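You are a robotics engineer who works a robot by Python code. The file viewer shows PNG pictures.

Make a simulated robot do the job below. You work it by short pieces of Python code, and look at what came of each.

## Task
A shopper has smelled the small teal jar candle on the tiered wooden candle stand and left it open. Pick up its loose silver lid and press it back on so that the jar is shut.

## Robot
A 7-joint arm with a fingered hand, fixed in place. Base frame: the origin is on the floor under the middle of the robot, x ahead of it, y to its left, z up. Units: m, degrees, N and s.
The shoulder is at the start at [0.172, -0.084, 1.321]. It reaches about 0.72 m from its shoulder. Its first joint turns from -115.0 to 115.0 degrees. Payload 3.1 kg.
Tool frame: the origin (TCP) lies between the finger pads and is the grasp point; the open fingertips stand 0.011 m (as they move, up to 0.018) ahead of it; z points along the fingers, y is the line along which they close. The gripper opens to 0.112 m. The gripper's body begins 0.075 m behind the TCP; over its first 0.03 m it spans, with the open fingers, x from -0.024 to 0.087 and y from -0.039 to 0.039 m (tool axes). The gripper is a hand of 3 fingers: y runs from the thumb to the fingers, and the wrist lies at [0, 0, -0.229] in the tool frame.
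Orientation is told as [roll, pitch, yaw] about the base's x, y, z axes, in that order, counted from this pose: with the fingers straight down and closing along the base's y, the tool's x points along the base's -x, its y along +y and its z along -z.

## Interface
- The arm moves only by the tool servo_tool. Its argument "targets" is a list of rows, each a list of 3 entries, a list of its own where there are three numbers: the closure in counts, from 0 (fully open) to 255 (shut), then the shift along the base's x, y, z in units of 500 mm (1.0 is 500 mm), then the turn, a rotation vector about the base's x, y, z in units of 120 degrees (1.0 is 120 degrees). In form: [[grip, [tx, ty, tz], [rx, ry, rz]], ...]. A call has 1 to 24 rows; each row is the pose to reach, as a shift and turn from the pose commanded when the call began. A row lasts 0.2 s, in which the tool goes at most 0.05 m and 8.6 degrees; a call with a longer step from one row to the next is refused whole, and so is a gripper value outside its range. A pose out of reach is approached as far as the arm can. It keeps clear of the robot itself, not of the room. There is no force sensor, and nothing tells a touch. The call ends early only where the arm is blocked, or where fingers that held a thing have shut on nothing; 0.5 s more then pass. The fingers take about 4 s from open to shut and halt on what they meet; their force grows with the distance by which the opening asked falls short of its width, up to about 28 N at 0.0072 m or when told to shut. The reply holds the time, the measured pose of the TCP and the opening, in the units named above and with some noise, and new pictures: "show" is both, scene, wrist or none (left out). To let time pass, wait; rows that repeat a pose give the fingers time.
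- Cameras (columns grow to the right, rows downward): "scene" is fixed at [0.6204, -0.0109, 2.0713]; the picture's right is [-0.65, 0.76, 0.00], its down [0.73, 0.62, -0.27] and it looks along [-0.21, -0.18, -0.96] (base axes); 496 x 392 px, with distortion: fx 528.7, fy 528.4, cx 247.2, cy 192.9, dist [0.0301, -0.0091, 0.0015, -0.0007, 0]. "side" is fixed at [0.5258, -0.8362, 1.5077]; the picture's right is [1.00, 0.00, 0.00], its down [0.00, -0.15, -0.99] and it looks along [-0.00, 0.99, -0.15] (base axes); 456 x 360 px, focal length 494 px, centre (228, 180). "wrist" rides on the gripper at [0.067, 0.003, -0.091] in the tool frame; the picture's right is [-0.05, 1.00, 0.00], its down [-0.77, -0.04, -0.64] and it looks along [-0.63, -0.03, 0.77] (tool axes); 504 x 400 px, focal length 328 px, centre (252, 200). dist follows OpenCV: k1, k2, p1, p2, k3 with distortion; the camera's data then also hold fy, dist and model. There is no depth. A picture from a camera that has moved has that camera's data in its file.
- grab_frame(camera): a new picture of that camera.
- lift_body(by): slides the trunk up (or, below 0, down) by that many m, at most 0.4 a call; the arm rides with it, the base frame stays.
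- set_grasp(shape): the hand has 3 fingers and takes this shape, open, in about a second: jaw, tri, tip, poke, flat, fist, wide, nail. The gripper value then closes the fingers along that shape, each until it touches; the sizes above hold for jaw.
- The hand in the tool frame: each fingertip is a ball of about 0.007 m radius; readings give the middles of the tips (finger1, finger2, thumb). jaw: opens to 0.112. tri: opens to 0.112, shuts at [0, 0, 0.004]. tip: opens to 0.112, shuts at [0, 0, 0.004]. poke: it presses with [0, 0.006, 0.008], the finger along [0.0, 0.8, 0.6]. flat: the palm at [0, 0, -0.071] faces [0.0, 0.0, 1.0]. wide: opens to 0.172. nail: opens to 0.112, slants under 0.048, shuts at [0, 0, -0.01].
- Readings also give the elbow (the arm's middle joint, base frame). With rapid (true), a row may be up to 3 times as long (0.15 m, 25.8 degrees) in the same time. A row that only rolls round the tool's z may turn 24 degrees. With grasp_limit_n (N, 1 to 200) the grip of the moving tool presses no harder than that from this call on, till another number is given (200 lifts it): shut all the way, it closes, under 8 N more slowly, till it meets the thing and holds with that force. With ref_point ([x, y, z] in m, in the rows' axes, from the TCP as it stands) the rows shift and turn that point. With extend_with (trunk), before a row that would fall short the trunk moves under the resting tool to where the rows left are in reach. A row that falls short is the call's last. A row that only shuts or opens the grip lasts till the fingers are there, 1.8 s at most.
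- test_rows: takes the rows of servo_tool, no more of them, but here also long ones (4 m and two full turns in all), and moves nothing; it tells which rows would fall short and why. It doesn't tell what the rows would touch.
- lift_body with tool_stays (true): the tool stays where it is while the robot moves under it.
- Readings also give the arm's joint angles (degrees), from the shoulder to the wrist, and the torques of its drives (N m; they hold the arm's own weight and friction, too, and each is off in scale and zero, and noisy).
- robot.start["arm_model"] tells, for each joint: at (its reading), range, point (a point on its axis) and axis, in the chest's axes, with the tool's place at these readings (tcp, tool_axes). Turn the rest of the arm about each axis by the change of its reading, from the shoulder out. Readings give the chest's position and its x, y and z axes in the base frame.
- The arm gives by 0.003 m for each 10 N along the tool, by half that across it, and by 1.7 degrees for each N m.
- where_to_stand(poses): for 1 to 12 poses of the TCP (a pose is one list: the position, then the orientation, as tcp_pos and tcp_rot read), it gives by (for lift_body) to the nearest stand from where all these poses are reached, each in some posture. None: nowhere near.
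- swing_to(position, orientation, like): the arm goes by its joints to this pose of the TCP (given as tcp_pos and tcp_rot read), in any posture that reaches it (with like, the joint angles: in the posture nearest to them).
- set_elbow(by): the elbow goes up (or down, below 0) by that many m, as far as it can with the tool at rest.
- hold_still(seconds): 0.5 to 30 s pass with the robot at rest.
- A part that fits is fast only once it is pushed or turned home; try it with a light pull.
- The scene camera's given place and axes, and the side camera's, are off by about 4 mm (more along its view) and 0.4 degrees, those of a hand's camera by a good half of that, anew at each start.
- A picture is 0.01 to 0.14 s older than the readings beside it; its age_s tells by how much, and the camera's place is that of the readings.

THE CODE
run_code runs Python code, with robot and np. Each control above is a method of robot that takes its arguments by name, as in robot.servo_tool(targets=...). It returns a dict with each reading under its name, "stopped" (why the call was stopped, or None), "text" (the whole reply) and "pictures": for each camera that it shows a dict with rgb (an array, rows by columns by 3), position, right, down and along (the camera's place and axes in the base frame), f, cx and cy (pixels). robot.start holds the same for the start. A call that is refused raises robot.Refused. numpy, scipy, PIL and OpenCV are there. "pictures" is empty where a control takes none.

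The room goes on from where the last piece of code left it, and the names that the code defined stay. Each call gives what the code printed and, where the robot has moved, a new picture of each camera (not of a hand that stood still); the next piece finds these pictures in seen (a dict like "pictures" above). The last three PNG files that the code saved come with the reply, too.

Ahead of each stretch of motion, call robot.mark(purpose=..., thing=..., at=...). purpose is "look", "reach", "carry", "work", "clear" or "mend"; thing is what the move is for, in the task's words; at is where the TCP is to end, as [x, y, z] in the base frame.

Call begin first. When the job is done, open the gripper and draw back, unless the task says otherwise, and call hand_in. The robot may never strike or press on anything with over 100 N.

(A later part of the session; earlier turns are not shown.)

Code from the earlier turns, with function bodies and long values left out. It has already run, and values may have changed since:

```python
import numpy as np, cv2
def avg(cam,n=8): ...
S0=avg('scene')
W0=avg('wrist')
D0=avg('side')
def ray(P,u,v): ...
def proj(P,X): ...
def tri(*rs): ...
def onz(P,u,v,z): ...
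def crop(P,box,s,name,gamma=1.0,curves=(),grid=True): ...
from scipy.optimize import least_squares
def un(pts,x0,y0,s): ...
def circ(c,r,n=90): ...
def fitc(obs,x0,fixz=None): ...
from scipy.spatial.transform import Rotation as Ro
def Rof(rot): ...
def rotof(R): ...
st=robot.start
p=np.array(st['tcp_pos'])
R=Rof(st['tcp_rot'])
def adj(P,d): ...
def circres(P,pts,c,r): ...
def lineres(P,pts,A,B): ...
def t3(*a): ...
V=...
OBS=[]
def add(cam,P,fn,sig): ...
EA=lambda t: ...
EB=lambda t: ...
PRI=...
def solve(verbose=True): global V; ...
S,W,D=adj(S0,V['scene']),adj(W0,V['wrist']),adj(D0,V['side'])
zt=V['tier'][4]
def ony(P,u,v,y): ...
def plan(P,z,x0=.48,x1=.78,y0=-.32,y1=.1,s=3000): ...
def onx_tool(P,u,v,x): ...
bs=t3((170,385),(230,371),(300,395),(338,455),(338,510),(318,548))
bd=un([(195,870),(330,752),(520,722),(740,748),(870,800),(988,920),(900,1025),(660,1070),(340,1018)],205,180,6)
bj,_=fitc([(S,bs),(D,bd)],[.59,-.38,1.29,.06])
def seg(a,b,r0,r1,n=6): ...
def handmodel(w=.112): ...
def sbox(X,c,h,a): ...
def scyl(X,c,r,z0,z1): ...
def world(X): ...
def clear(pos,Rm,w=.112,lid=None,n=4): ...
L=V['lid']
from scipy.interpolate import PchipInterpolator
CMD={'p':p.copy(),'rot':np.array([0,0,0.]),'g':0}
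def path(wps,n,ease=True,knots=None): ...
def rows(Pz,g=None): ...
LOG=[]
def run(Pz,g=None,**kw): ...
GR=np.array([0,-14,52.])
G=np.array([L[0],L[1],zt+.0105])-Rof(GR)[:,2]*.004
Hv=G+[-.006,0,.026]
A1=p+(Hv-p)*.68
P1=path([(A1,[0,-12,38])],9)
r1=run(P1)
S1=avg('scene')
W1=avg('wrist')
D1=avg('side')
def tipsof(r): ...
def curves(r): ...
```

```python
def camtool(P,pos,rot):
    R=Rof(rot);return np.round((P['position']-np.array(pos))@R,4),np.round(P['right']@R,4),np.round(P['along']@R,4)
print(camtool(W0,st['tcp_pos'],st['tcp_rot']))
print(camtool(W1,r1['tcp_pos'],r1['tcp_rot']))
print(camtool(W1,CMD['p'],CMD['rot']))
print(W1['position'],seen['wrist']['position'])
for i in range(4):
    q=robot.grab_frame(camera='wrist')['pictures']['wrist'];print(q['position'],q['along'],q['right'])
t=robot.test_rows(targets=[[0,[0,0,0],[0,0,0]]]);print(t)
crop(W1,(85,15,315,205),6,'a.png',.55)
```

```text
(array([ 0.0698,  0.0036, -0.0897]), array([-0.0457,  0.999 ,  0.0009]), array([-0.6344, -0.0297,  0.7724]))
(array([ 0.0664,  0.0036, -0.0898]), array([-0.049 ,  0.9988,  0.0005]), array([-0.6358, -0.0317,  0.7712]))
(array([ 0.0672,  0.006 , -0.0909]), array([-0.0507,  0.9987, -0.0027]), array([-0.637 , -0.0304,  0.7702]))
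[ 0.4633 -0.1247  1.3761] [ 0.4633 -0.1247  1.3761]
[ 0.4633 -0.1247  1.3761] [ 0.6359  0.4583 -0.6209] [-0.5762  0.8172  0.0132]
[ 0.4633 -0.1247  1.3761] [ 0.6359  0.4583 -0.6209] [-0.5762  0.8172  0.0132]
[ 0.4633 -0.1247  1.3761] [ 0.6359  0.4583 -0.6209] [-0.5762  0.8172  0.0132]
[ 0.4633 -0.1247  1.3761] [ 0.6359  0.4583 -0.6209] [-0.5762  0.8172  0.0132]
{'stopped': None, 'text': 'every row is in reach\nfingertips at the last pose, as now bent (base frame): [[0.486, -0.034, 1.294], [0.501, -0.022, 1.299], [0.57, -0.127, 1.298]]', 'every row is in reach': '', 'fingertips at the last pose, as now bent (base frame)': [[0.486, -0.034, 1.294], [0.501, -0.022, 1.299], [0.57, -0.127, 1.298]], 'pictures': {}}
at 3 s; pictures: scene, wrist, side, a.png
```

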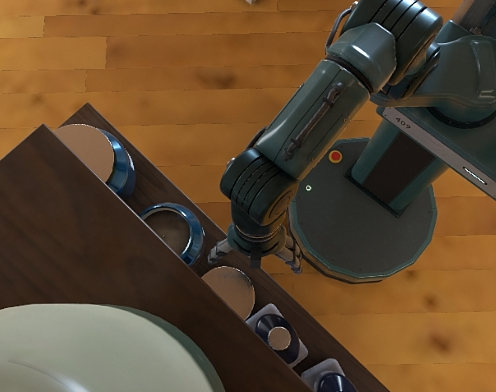

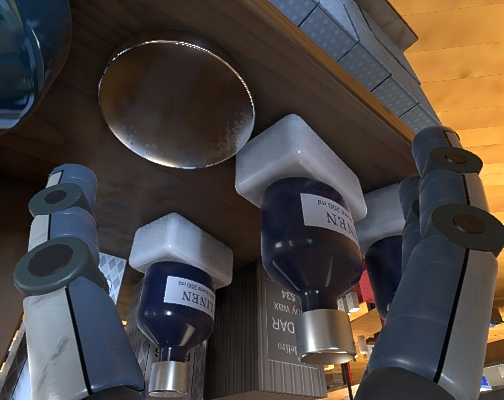

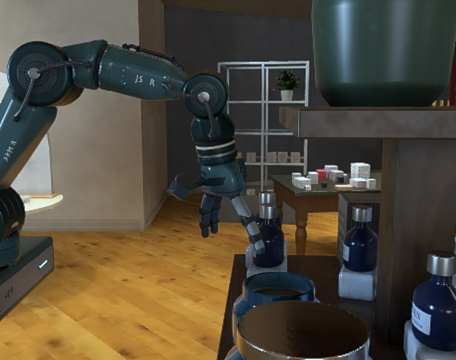

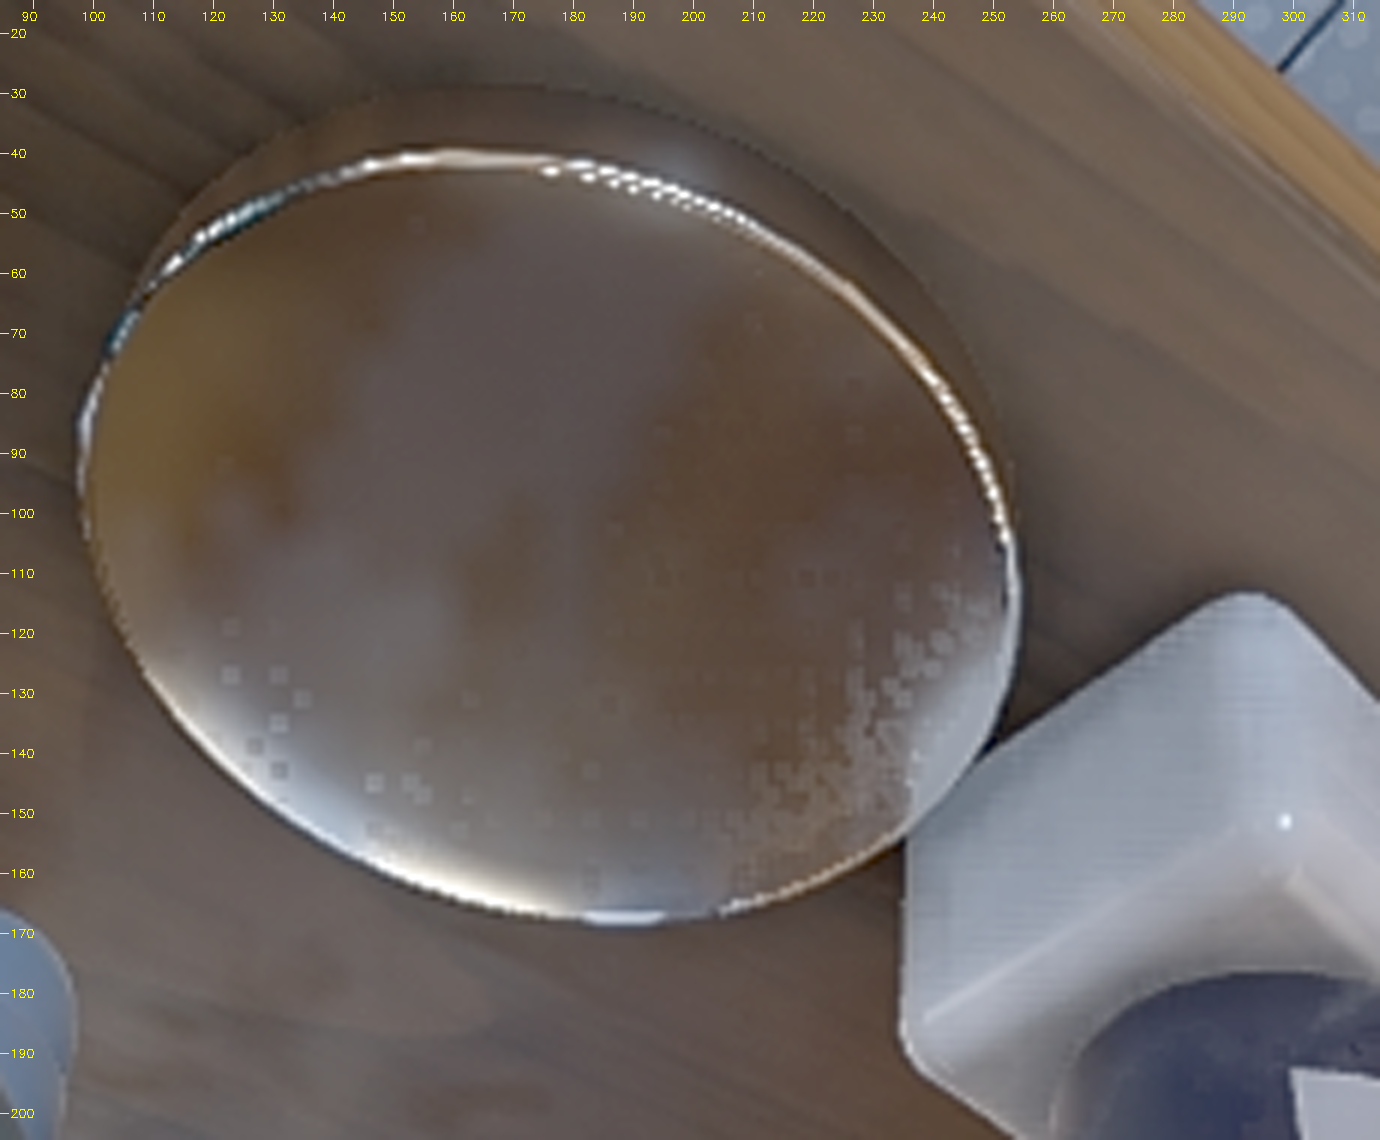

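```python
off=np.array([-.0025,-.0001,.0006]);CMD['p']=CMD['p']+off
POSE={0:(p+off,np.zeros(3)),1:(CMD['p'].copy(),CMD['rot'].copy())}
rt=np.array([-.048,.9988,0]);al=np.array([-.6357,-.0306,.7713]);Mm=np.stack([rt,np.cross(al,rt),al],1);cm=np.array([.067,.003,-.091])
def pose(i,V):
    d=V['p%d'%i];return POSE[i][0]+d[:3],Ro.from_rotvec(d[3:]).as_matrix()@Rof(POSE[i][1])
def wcam(P,V):
    pp,Rr=pose(P['i'],V);Q=dict(P);Q['position']=pp+Rr@cm;Q['right'],Q['down'],Q['along']=(Rr@Mm).T;return adj(Q,V['wrist'])
def newpose(i):
    V['p%d'%i]=np.zeros(6);PRI['p%d'%i]=[.0006]*3+[.0025]*3
W0['i']=0;W1['i']=1;newpose(0);newpose(1)
def camof(cam,P,v): return wcam(P,v) if cam=='wrist' else adj(P,v[cam])
def solve(verbose=True):
    global V
    ks=list(V);sz=np.cumsum([0]+[len(V[k]) for k in ks])
    unp=lambda x:{k:x[sz[i]:sz[i+1]] for i,k in enumerate(ks)}
    def res(x,sp=False):
        v=unp(x);o=[np.ravel(fn(camof(cam,P,v),v))/sig for cam,P,fn,sig in OBS]
        o+=[v[k]/np.array(PRI[k]) for k in PRI]
        return o if sp else np.concatenate(o)
    s=least_squares(res,np.concatenate([V[k] for k in ks]),x_scale=0.003,loss='soft_l1',f_scale=2,max_nfev=15)
    V=unp(s.x);sd=unp(np.sqrt(np.diag(np.linalg.pinv(s.jac.T@s.jac))))
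    if verbose:
        for k in ks: print(k,np.round(V[k],4),'+-',np.round(sd[k],4))
        print([round(float(np.sqrt(np.mean(r**2))),1) for r in res(s.x,True)])
TO=np.array([[0.0101,0.062,0.005],[-0.01,0.0625,0.005],[0.0002,-0.0633,0.0036]])
def T2W(i,V,X): pp,Rr=pose(i,V);return np.array(X)@Rr.T+pp
OBS[0]=('side',D0,lambda Q,V:proj(Q,T2W(0,V,TO))-np.array([(153.3,134.4),(165.2,134.5),(147.2,139.7)]),0.6)
OBS[1]=('scene',S0,lambda Q,V:proj(Q,T2W(0,V,TO))-np.array([(377.5,202.5),(367,214.3),(289.9,144.3)]),1.0)
add('side',D1,lambda Q,V:proj(Q,T2W(1,V,TO))-np.array(un([(426,970),(471,949),(699,1044)],120,40,5)),.6)
add('scene',S1,lambda Q,V:proj(Q,T2W(1,V,TO[1:]))-np.array(un([(884,745),(463,696)],120,120,5)),.8)
def ballres(Q,pts,c,r):
    o=[]
    for u,v in pts:
        a,d=ray(Q,u,v);o.append((np.linalg.norm(np.cross(c-a,d))-r)/np.linalg.norm(c-a)*Q['f'])
    return np.array(o)
V['rb']=np.zeros(2);PRI['rb']=[.0005,.0005]
add('wrist',W1,lambda Q,V:np.r_[ballres(Q,t3((215,490),(293,555),(270,505),(168,499)),T2W(1,V,TO[2]),.0077+V['rb'][0]),ballres(Q,t3((1312,377),(1236,435),(1258,394),(1360,390)),T2W(1,V,TO[0]),.0069+V['rb'][1])],2.)
lw1=un([(470,157),(370,164),(240,215),(172,263),(112,345),(81,430),(95,560),(147,678),(240,785),(380,873),(520,915),(630,923),(740,908),(900,836),(985,748),(1019,600),(1005,520),(935,378),(850,288),(730,210),(600,167)],85,15,6)
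lb1=un([(200,190),(310,121),(400,92),(520,84),(640,104),(750,148),(850,215),(930,300),(975,380)],85,15,6)
add('wrist',W1,lambda Q,V:circres(Q,lw1,V['lid'][:3],V['lid'][3]-.0004),.7)
add('wrist',W1,lambda Q,V:circres(Q,lb1,np.r_[V['lid'][:2],V['tier'][4]],V['lid'][3]),.7)
add('wrist',W1,lambda Q,V:proj(Q,V['cap'])-t3((984,1071)),1.)
add('wrist',W1,lambda Q,V:lineres(Q,un([(1100,55),(1370,272)],85,15,6),EA(V['tier']),EB(V['tier'])),2.)
solve()
W=wcam(W0,V);Wb=wcam(W1,V);S=adj(S0,V['scene']);D=adj(D0,V['side']);zt=V['tier'][4];L=V['lid']
print('lid h',L[2]-zt)
for uv in un([(1250,591),(1210,603),(1100,677),(990,750)],85,15,6): print(np.round(onz(Wb,*uv,zt+.002),4))
print(tri(ray(W,292,164),ray(Wb,298.8,151.3)))
crop(Wb,(0,0,504,400),3,'a.png',.65,[(T2W(1,V,TO),(255,0,0)),(circ(L[:3],L[3],48),(0,255,0)),(circ([L[0],L[1],zt],L[3],48),(0,255,255)),(circ([*V['jar'][:2],zt+.004],.059,90),(255,0,255)),(circ([*V['jar'][:2],1.245],.059,90),(255,0,255))])
```

```text
scene [-0.0008 -0.0002 -0.0102 -0.0064 -0.0053  0.0012] +- [0.0022 0.0021 0.0031 0.0028 0.0028 0.0026]
side [-0.0003 -0.002   0.006  -0.0023 -0.0002  0.0023] +- [0.0019 0.0017 0.0033 0.0021 0.0024 0.0028]
wrist [ 0.0013 -0.0009 -0.0006  0.0002 -0.0002  0.0004] +- [0.0006 0.0006 0.0007 0.0023 0.0024 0.0022]
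lid [ 0.598  -0.0858  1.1979  0.0502] +- [0.0009 0.0008 0.0013 0.0003]
jar [ 0.5906 -0.214   1.2766  0.0456] +- [0.0009 0.001  0.0009 0.0003]
cap [0.5944 0.0191 1.333 ] +- [0.0009 0.0009 0.001 ]
tier [ 0.5378  0.2108  0.4925 -0.5122  1.1851] +- [0.0012 0.0019 0.0015 0.0027 0.0013]
top [ 0.5914 -0.3537  0.6206  0.1111  1.5024] +- [0.0011 0.002  0.0046 0.0569 0.0012]
wickz [1.2591] +- [0.0018]
p0 [ 0.0003 -0.0002 -0.0003 -0.0016 -0.0002 -0.0008] +- [0.0005 0.0005 0.0005 0.0021 0.002  0.0021]
p1 [-0.0003  0.0002  0.0001  0.0023  0.0018  0.0006] +- [0.0005 0.0005 0.0005 0.0025 0.0024 0.0023]
rb [ 0.0002 -0.0003] +- [0.0004 0.0004]
[0.5, 0.8, 0.5, 0.5, 0.6, 1.3, 1.1, 0.1, 0.7, 1.0, 1.0, 1.3, 0.1, 0.4, 0.4, 0.5, 0.5, 0.2, 0.4, 0.2, 0.0, 0.9, 0.4, 0.6, 0.4, 0.5, 0.7, 0.4, 1.1, 1.0, 0.6, 0.4, 0.4, 0.5, 0.6]
lid h 0.012814452946398713
[ 0.5587 -0.019   1.1871]
[ 0.5626 -0.0218  1.1871]
[ 0.5786 -0.0257  1.1871]
[ 0.5957 -0.03    1.1871]
(array([ 0.56015745, -0.01722843,  1.22349592]), [np.float64(0.0001282258038740027), np.float64(0.00012822580387402327)])
at 3 s; pictures: a.png
```

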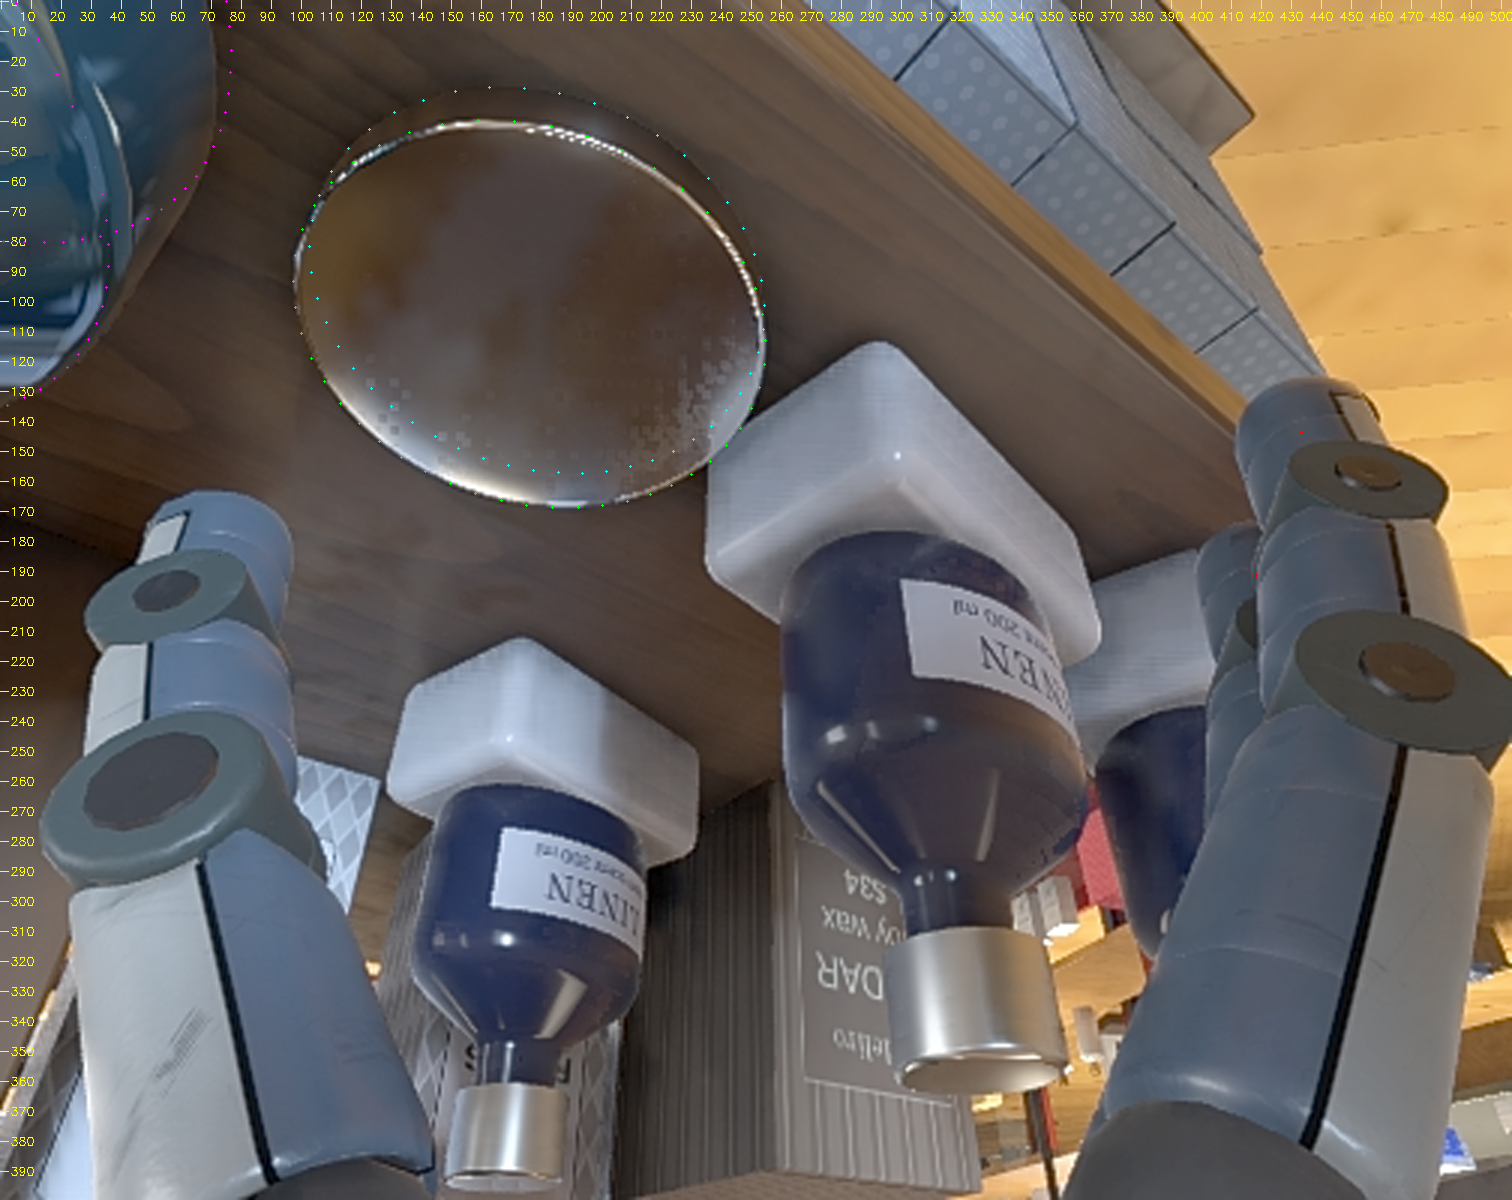

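```python
GR=np.array([0.8,-12,52.]);Rg=Rof(GR)
print(TO@Rg.T)
G=np.array([L[0],L[1],0])-Rg[:,2]*.0055+Rg[:,1]*.0003;G[2]=zt+.0073-(TO@Rg.T)[0,2]
print(G)
P2=path([(G+[-.002,0,.03],GR),(G+[0,0,.018],GR),(G+[0,0,.006],GR)],10,knots=[0,.62,.8,1])
for q in P2:
    H=handmodel(.108);X=np.vstack([H['f1'],H['f2'],H['th']])
    print(np.round(q,4),clear(q[:3],Rof(q[3:]),n=3),round((scyl(X[:,:3]@Rof(q[3:]).T+q[:3],L,L[3],zt,L[2])-X[:,3]).min(),4))
```

```text
[[-0.05446007  0.03110256 -0.00614343]
 [-0.04275055  0.04690211 -0.00195758]
 [ 0.05029007 -0.03835623 -0.00442706]]
[ 0.59708009 -0.08653002  1.19849545]
[  0.5402  -0.0787   1.2935   0.1185 -12.      40.0736] [(0.037, 'th', 'jar'), (0.053, 'f2', 'bottle'), (0.0624, 'neck', 'top')] 0.0841
[  0.5533  -0.0807   1.2813   0.2915 -12.      43.1014] [(0.0316, 'th', 'jar'), (0.0447, 'f2', 'bottle'), (0.0477, 'wrist', 'top')] 0.0717
[  0.5679  -0.0829   1.267    0.482  -12.      46.4342] [(0.0264, 'th', 'jar'), (0.0303, 'wrist', 'top'), (0.0337, 'neck', 'top')] 0.0572
[  0.5811  -0.0848   1.2525   0.6511 -12.      49.3942] [(0.0144, 'wrist', 'top'), (0.0235, 'neck', 'top'), (0.0251, 'f2', 'plinth')] 0.0425
[  0.5907  -0.0861   1.239    0.7646 -12.      51.3804] [(0.0045, 'wrist', 'top'), (0.0139, 'f2', 'plinth'), (0.0224, 'neck', 'top')] 0.0294
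[  0.5953  -0.0865   1.2276   0.8    -12.      52.    ] [(0.0043, 'wrist', 'top'), (0.0097, 'f2', 'plinth'), (0.0234, 'f2', 'bottle')] 0.0191
[  0.5969  -0.0865   1.2193   0.8    -12.      52.    ] [(0.0078, 'wrist', 'top'), (0.0093, 'f2', 'plinth'), (0.02, 'cam', 'jar')] 0.0121
[  0.5971  -0.0865   1.2126   0.8    -12.      52.    ] [(0.0093, 'f2', 'plinth'), (0.0123, 'wrist', 'top'), (0.0159, 'cam', 'jar')] 0.007
[  0.5971  -0.0865   1.2076   0.8    -12.      52.    ] [(0.0093, 'f2', 'plinth'), (0.0134, 'cam', 'jar'), (0.0161, 'wrist', 'top')] 0.0041
[  0.5971  -0.0865   1.2045   0.8    -12.      52.    ] [(0.0093, 'f2', 'plinth'), (0.0123, 'cam', 'jar'), (0.0185, 'wrist', 'top')] 0.0031
at 3 s; pictures: none, as the robot has not moved
```

```python
P2=path([(G+[-.014,.002,.034],[.6,-13,48.5]),(G+[-.0015,0,.0175],[.8,-12.3,51.7]),(G+[0,0,.005],GR)],11,knots=[0,.56,.8,1])
ok=True
for q in P2:
    H=handmodel(.108);X=np.vstack([H['f1'],H['f2'],H['th']]);c=clear(q[:3],Rof(q[3:]),n=2);cl=(scyl(X[:,:3]@Rof(q[3:]).T+q[:3],L,L[3],zt,L[2])-X[:,3]).min()
    print(np.round(q,4),c,round(cl,4));ok&=c[0][0]>.008 and cl>.0025
if ok:
    robot.mark(purpose='reach',thing='loose silver lid',at=G.tolist())
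    r2=run(P2,g=8)
    POSE[2]=(CMD['p'].copy(),CMD['rot'].copy());newpose(2)
    S2=avg('scene');W2=avg('wrist');D2=avg('side');W2['i']=2
    cur=[(T2W(2,V,r2['fingertips']),(255,0,0)),(circ(L[:3],L[3],60),(0,255,0)),(circ([L[0],L[1],zt],L[3],60),(0,255,255))]
    crop(wcam(W2,V),(0,0,504,400),3,'a.png',.6,cur)
    crop(adj(S2,V['scene']),(130,170,310,350),6,'b.png',.7,cur)
    crop(adj(D2,V['side']),(170,90,360,320),5,'c.png',.7,cur[:1])
```

```text
[  0.5368  -0.0781   1.2943   0.0574 -12.22    39.0425] [(0.0376, 'th', 'jar'), (0.0549, 'f2', 'bottle')] 0.0849
[  0.545   -0.0792   1.2832   0.1443 -12.4951  40.6077] [(0.0327, 'th', 'jar'), (0.0491, 'f2', 'bottle')] 0.0738
[  0.5548  -0.0805   1.2702   0.2506 -12.7415  42.502 ] [(0.0248, 'th', 'jar'), (0.0426, 'f2', 'bottle')] 0.0606
[  0.565   -0.0819   1.2566   0.3671 -12.9076  44.5453] [(0.0222, 'th', 'jar'), (0.0334, 'f2', 'plinth')] 0.0469
[  0.5746  -0.0833   1.2437   0.4858 -12.9845  46.5848] [(0.0201, 'f2', 'plinth'), (0.0219, 'th', 'jar')] 0.0339
[  0.5831  -0.0845   1.2325   0.6001 -13.      48.5016] [(0.0112, 'f2', 'plinth'), (0.0188, 'wrist', 'top')] 0.0226
[  0.5907  -0.0858   1.2238   0.725  -12.719   50.4375] [(0.009, 'f2', 'plinth'), (0.013, 'wrist', 'top')] 0.0144
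[  0.5953  -0.0865   1.2169   0.7987 -12.3315  51.647 ] [(0.0093, 'f2', 'plinth'), (0.0115, 'wrist', 'top')] 0.0095
[  0.5965  -0.0865   1.2109   0.8    -12.1548  51.8809] [(0.0093, 'f2', 'plinth'), (0.0144, 'wrist', 'top')] 0.0055
[  0.597   -0.0865   1.2063   0.8    -12.0488  51.9804] [(0.0093, 'f2', 'plinth'), (0.013, 'cam', 'jar')] 0.0035
[  0.5971  -0.0865   1.2035   0.8    -12.      52.    ] [(0.0093, 'f2', 'plinth'), (0.0119, 'cam', 'jar')] 0.003
time: 5.6
tcp_pos: [0.5963, -0.0869, 1.2038]
tcp_rot: [1.0, -12.2, 52.2]
width: 0.1078
shape: jaw
fingertips: [[0.0096, 0.0611, 0.0044], [-0.0101, 0.0612, 0.005], [0.0002, -0.0622, 0.0025]]
joint angles: [44.3, -40.3, 43.8, 69.7, 12.2, 60.9, -151.7]
joint torques: [-0.13, -0.21, -8.65, -3.22, 0.11, -0.1, -0.02]
elbow: [0.3497, -0.1092, 1.4862]
joints allow a turn about the tool's z of: [340.0, -20.0]
trunk travel left (down, up): [-0.918, 0.072]
chest position: [0.0022, 0.0002, 1.3412]
chest axes: [[1.0, 0.0, -0.0018], [0.0, 1.0, 0.0001], [0.0018, -0.0001, 1.0]]
stopped None cmd [ 0.5971 -0.0865  1.2035] [  0.8 -12.   52. ]
at 6 s; pictures: scene, wrist, side, a.png, b.png, c.png
```

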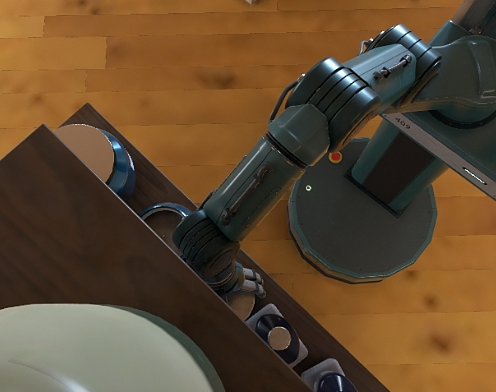

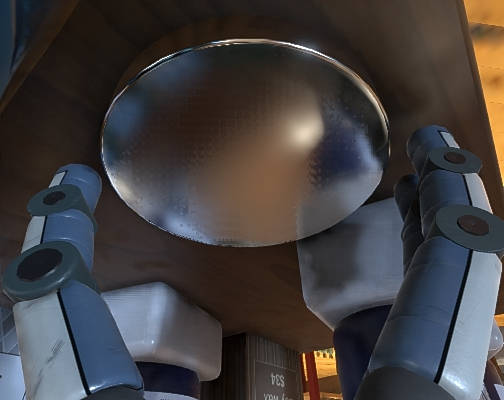

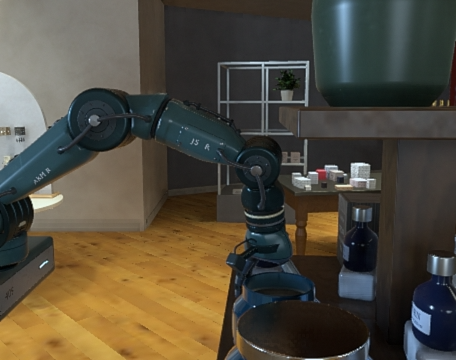

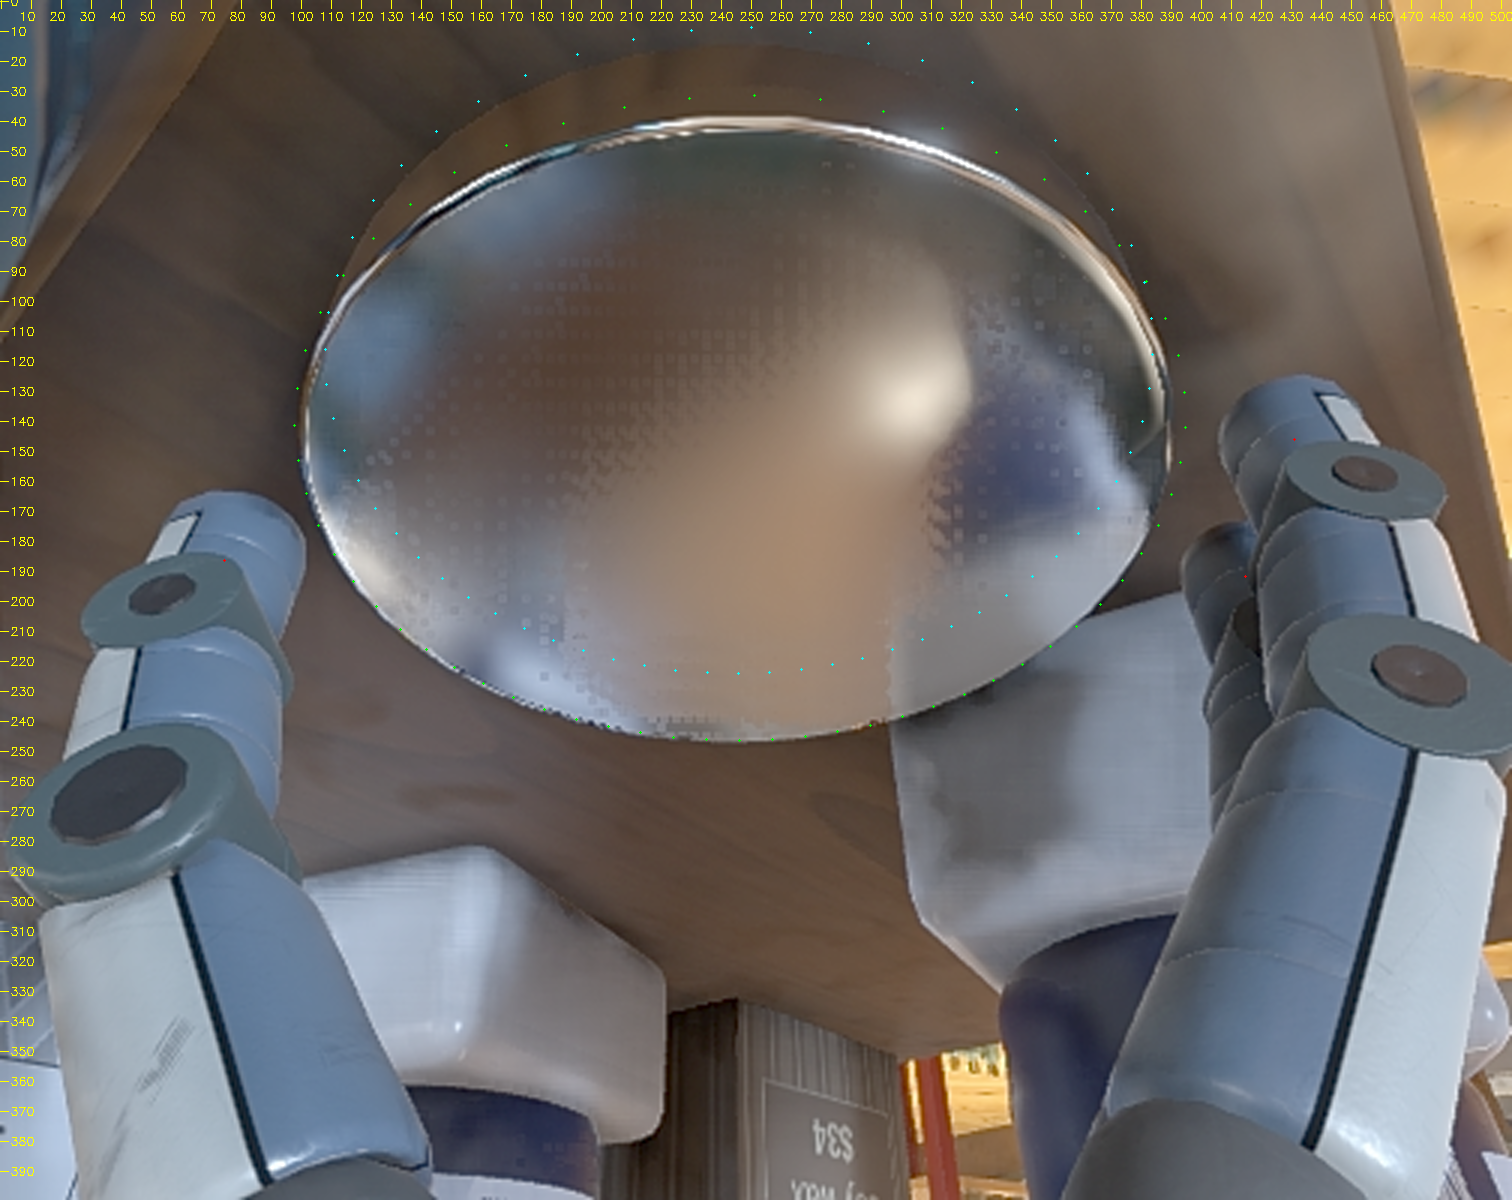

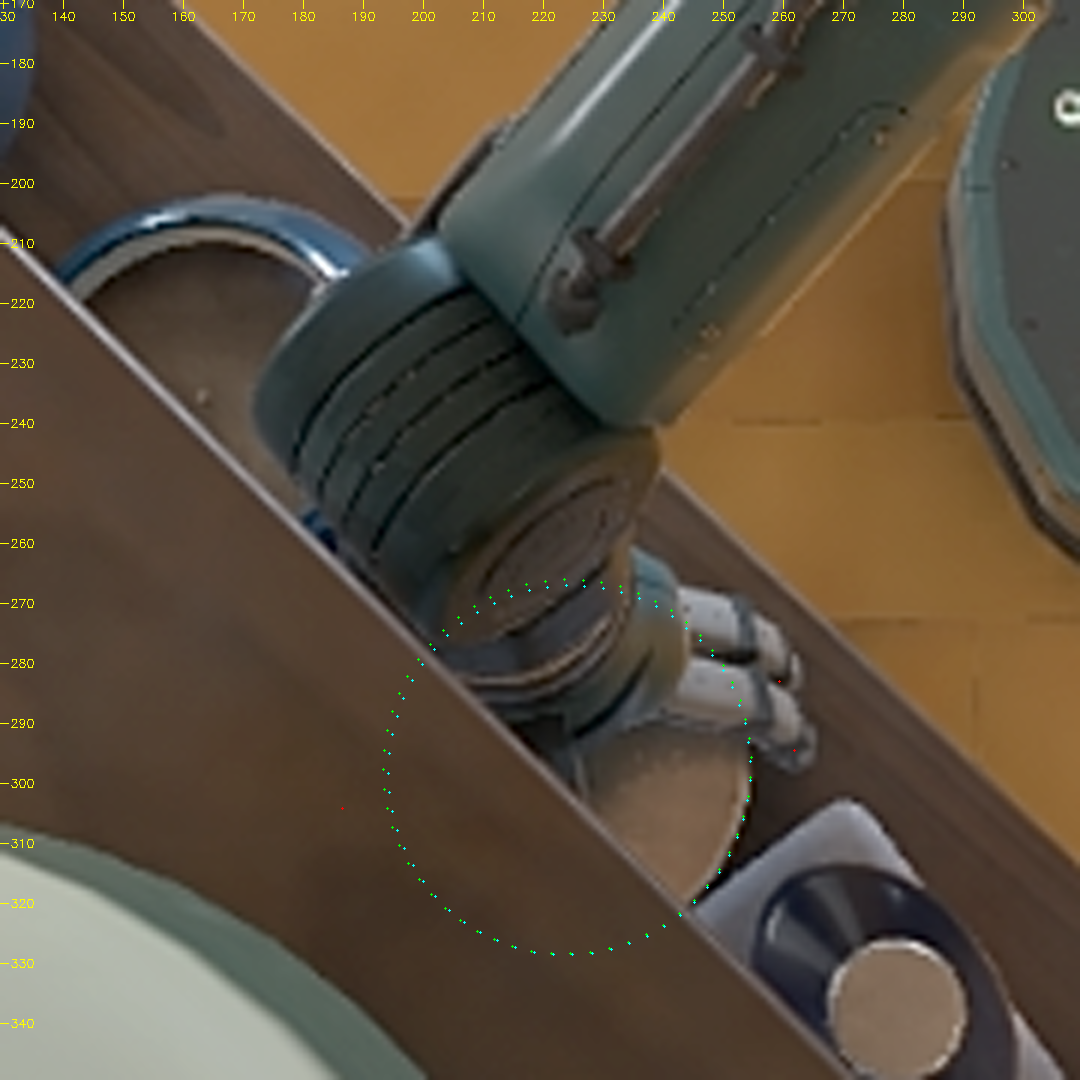

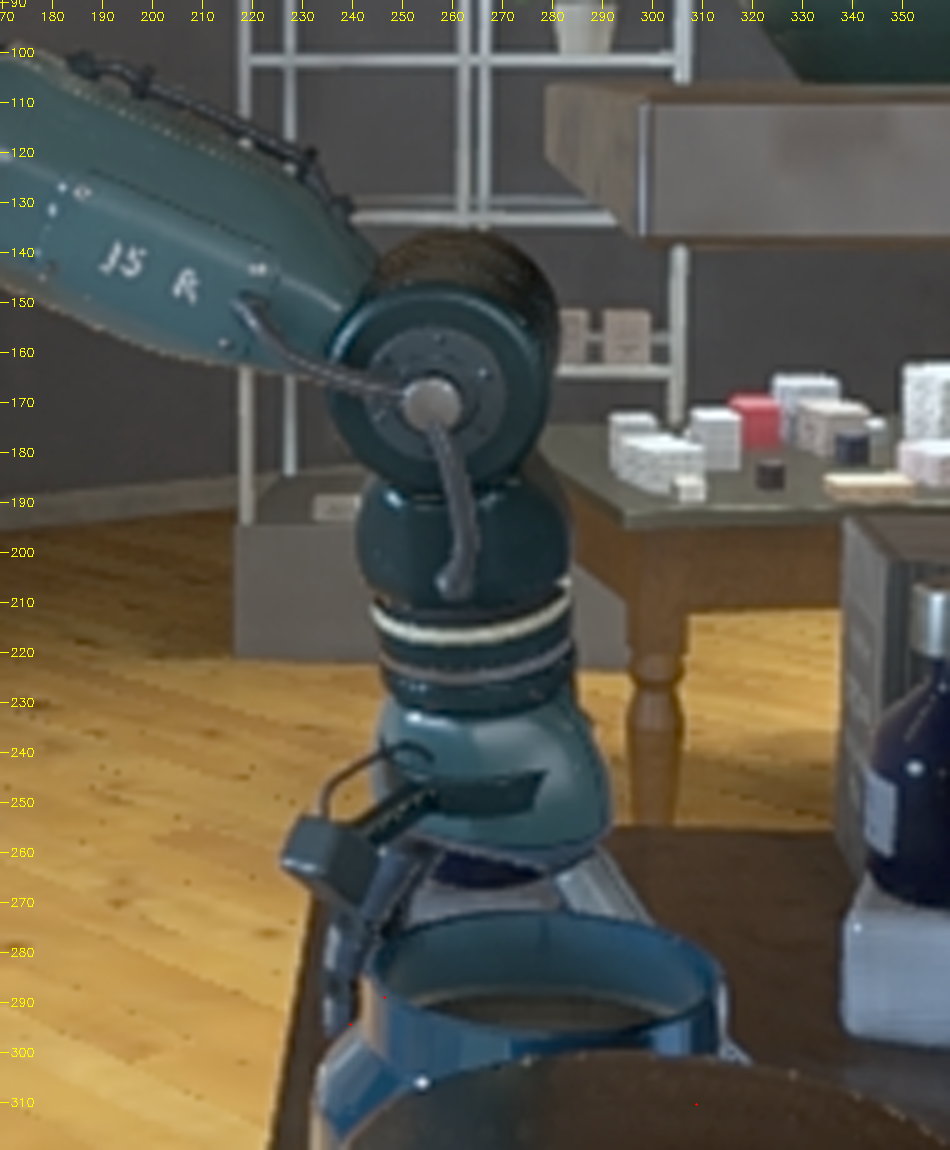

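```python
lw2=t3((760,121),(650,127),(570,150),(500,175),(440,209),(345,303),(316,365),(305,440),(311,505),(338,565),(375,610),(440,662),(520,701),(650,735),(740,742),(850,730),(1000,678),(1090,612),(1147,525),(1169,450),(1160,355),(1122,278),(1060,219),(1000,181),(930,148),(865,130))
lb2=t3((358,245),(380,205),(420,161),(480,116),(555,79),(640,55),(740,44),(900,66),(1010,121),(1095,212))
add('wrist',W2,lambda Q,V:circres(Q,lw2,V['lid'][:3],V['lid'][3]-.0004),1.)
add('wrist',W2,lambda Q,V:circres(Q,lb2,np.r_[V['lid'][:2],V['tier'][4]],V['lid'][3]),1.2)
T2=np.array([[0.01,0.0608,0.0045],[-0.01,0.0608,0.0045],[0.0002,-0.0618,0.003]])
add('wrist',W2,lambda Q,V:np.r_[ballres(Q,t3((228,490),(305,552),(282,506),(180,503)),T2W(2,V,T2[2]),.0077+V['rb'][0]),ballres(Q,t3((1295,375),(1219,437),(1242,393),(1340,387)),T2W(2,V,T2[0]),.0069+V['rb'][1]),ballres(Q,t3((1180,575),(1197,537),(1235,522)),T2W(2,V,T2[1]),.0069+V['rb'][1])],2.)
add('scene',S2,lambda Q,V:proj(Q,T2W(2,V,T2[1]))-np.array(un([(793,748)],130,170,6)),.8)
for k in('p0','p1','p2'): PRI[k]=[.0008]*3+[.0035]*3
solve()
W=wcam(W2,V);S=adj(S0,V['scene']);D=adj(D0,V['side']);zt=V['tier'][4];L=V['lid']
print('lid h',L[2]-zt);print(T2W(2,V,T2)-[L[0],L[1],zt])
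pp,Rr=pose(2,V);print('lid mid in tool',(np.r_[L[:2],T2W(2,V,T2)[:,2].mean()]-pp)@Rr)
print(W['position'],W2['position'],W['along'],W2['along'])
cur=[(T2W(2,V,T2),(255,0,0)),(circ(L[:3],L[3],60),(0,255,0)),(circ([L[0],L[1],zt],L[3],60),(0,255,255))]
crop(W,(0,0,504,300),3,'a.png',.5,cur)
```

```text
scene [-0.0009 -0.0003 -0.0102 -0.0072 -0.0049  0.0006] +- [0.0022 0.0021 0.0031 0.0028 0.0028 0.0027]
side [-0.     -0.002   0.0062 -0.0023 -0.0002  0.0015] +- [0.0019 0.0017 0.0033 0.0021 0.0024 0.0028]
wrist [ 0.0012 -0.0008 -0.0012 -0.0003  0.0015  0.0011] +- [0.0005 0.0005 0.0006 0.0022 0.0024 0.0022]
lid [ 0.5983 -0.0852  1.1979  0.0503] +- [0.0008 0.0007 0.0009 0.0002]
jar [ 0.5909 -0.2136  1.2766  0.0456] +- [0.0009 0.0009 0.0009 0.0003]
cap [0.5946 0.0195 1.3335] +- [0.0008 0.0008 0.0009]
tier [ 0.5382  0.2122  0.4929 -0.5118  1.1846] +- [0.0012 0.0017 0.0015 0.0026 0.001 ]
top [ 0.5917 -0.3533  0.6208  0.1114  1.5024] +- [0.0011 0.002  0.0046 0.0566 0.0012]
wickz [1.2591] +- [0.0018]
p0 [ 0.0005 -0.0001 -0.0004 -0.0021  0.0002 -0.0008] +- [0.0006 0.0006 0.0007 0.0025 0.0024 0.0026]
p1 [0.0001 0.0005 0.0002 0.0031 0.0022 0.0014] +- [0.0005 0.0006 0.0006 0.003  0.0029 0.0031]
rb [ 0.0003 -0.0002] +- [0.0003 0.0003]
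p2 [-0.0007 -0.0004 -0.      0.0028  0.0019 -0.0003] +- [0.0006 0.0006 0.0006 0.0031 0.003  0.0035]
[0.5, 0.9, 0.5, 0.5, 0.6, 1.3, 1.1, 0.2, 0.7, 0.7, 1.0, 1.3, 0.2, 0.3, 0.4, 0.4, 0.6, 0.2, 0.4, 0.1, 0.0, 0.8, 0.3, 0.5, 0.6, 0.6, 0.7, 0.2, 1.0, 0.6, 0.5, 0.3, 0.4, 1.0, 0.6, 0.5, 0.4, 0.5, 0.5, 0.6]
lid h 0.013311957878988423
[[-0.05543552  0.02865052  0.0134207 ]
 [-0.04337885  0.04405114  0.01759894]
 [ 0.04709364 -0.03928134  0.01486429]]
lid mid in tool [-0.00174811 -0.00051253  0.00403461]
[ 0.54133229 -0.15293167  1.27861228] [ 0.5425 -0.1513  1.2776] [ 0.4952013   0.60695274 -0.62159798] [ 0.4953  0.6076 -0.6209]
at 6 s; pictures: a.png
```

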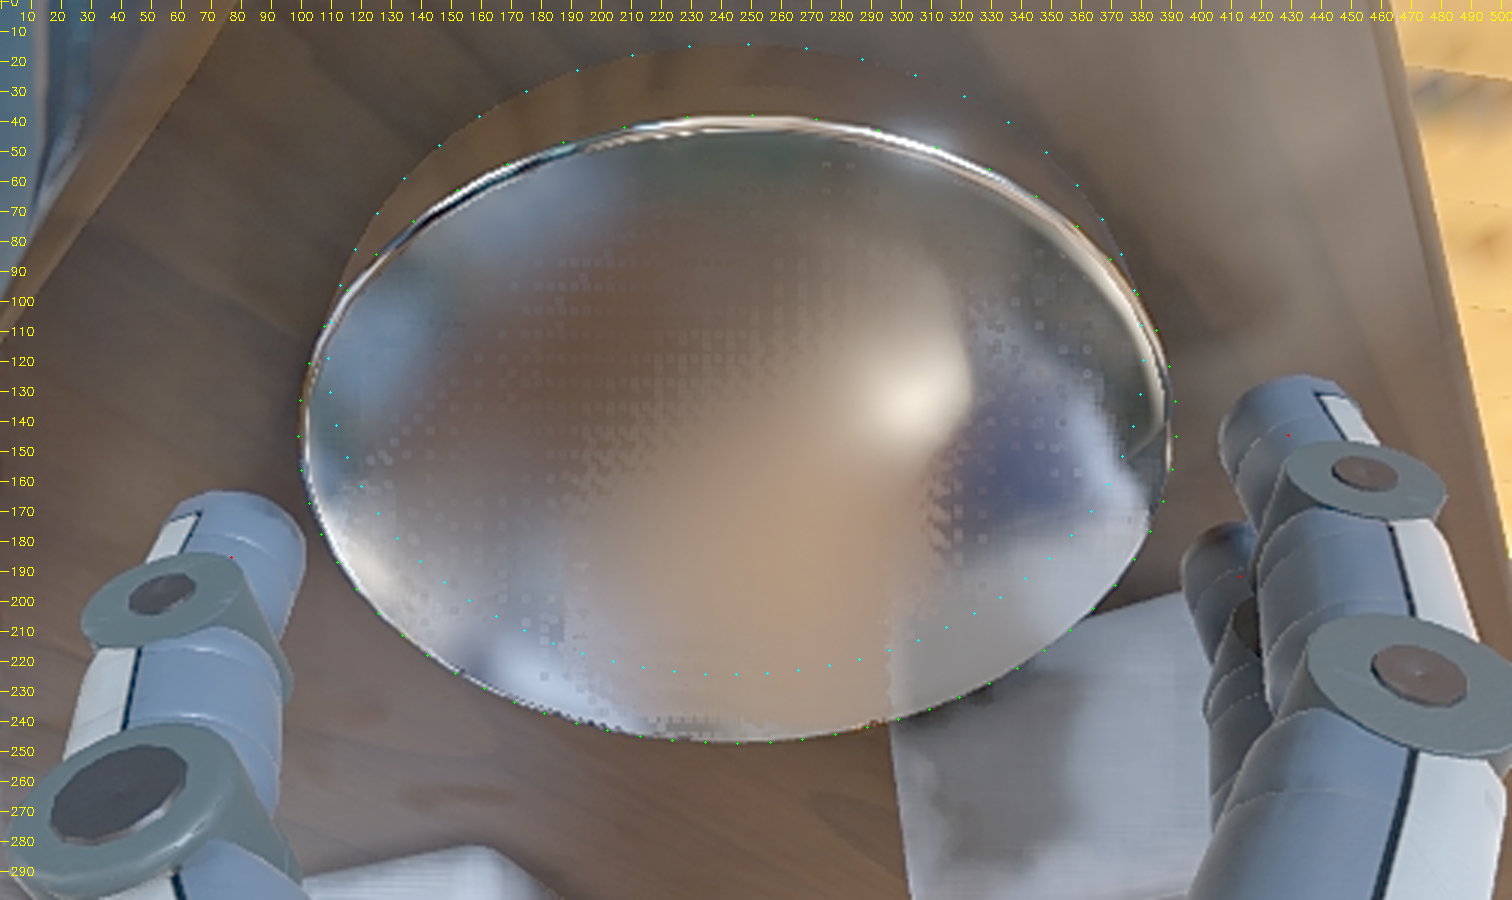

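```python
G=CMD['p']+np.array([.0011,.0014,-.0062])
robot.mark(purpose='reach',thing='loose silver lid',at=G.tolist())
P3=np.vstack([path([(G,GR)],2),np.r_[G,GR],np.r_[G,GR]])
r3=run(P3,g=[8,8,16,60],grasp_limit_n=22)
POSE[3]=(CMD['p'].copy(),CMD['rot'].copy());newpose(3);V['p3']=V['p2'].copy()
S3=avg('scene');W3=avg('wrist');W3['i']=3
cur=[(T2W(3,V,r3['fingertips']),(255,0,0)),(circ(L[:3],L[3],60),(0,255,0)),(circ([L[0],L[1],zt],L[3],60),(0,255,255))]
crop(wcam(W3,V),(0,0,504,400),3,'a.png',.6,cur)
crop(adj(S3,V['scene']),(130,170,310,350),6,'b.png',.7,cur)
```

```text
time: 7.3
tcp_pos: [0.5997, -0.0841, 1.1995]
tcp_rot: [1.0, -12.2, 52.2]
width: 0.0999
shape: jaw
fingertips: [[0.0103, 0.0551, 0.005], [-0.0096, 0.0551, 0.0069], [0.0009, -0.0544, 0.0045]]
joint angles: [44.2, -40.3, 44.6, 69.7, 12.3, 60.1, -151.6]
joint torques: [-0.39, 0.01, -8.08, -2.95, 0.08, 0.07, -0.02]
elbow: [0.3482, -0.1105, 1.4844]
joints allow a turn about the tool's z of: [340.0, -20.0]
trunk travel left (down, up): [-0.918, 0.072]
chest position: [0.0019, 0.0003, 1.3413]
chest axes: [[1.0, 0.0, -0.0016], [0.0, 1.0, 0.0], [0.0016, 0.0, 1.0]]
stopped None cmd [ 0.5982 -0.0851  1.1973] [  0.8 -12.   52. ]
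at 7 s; pictures: scene, wrist, side, a.png, b.png
```

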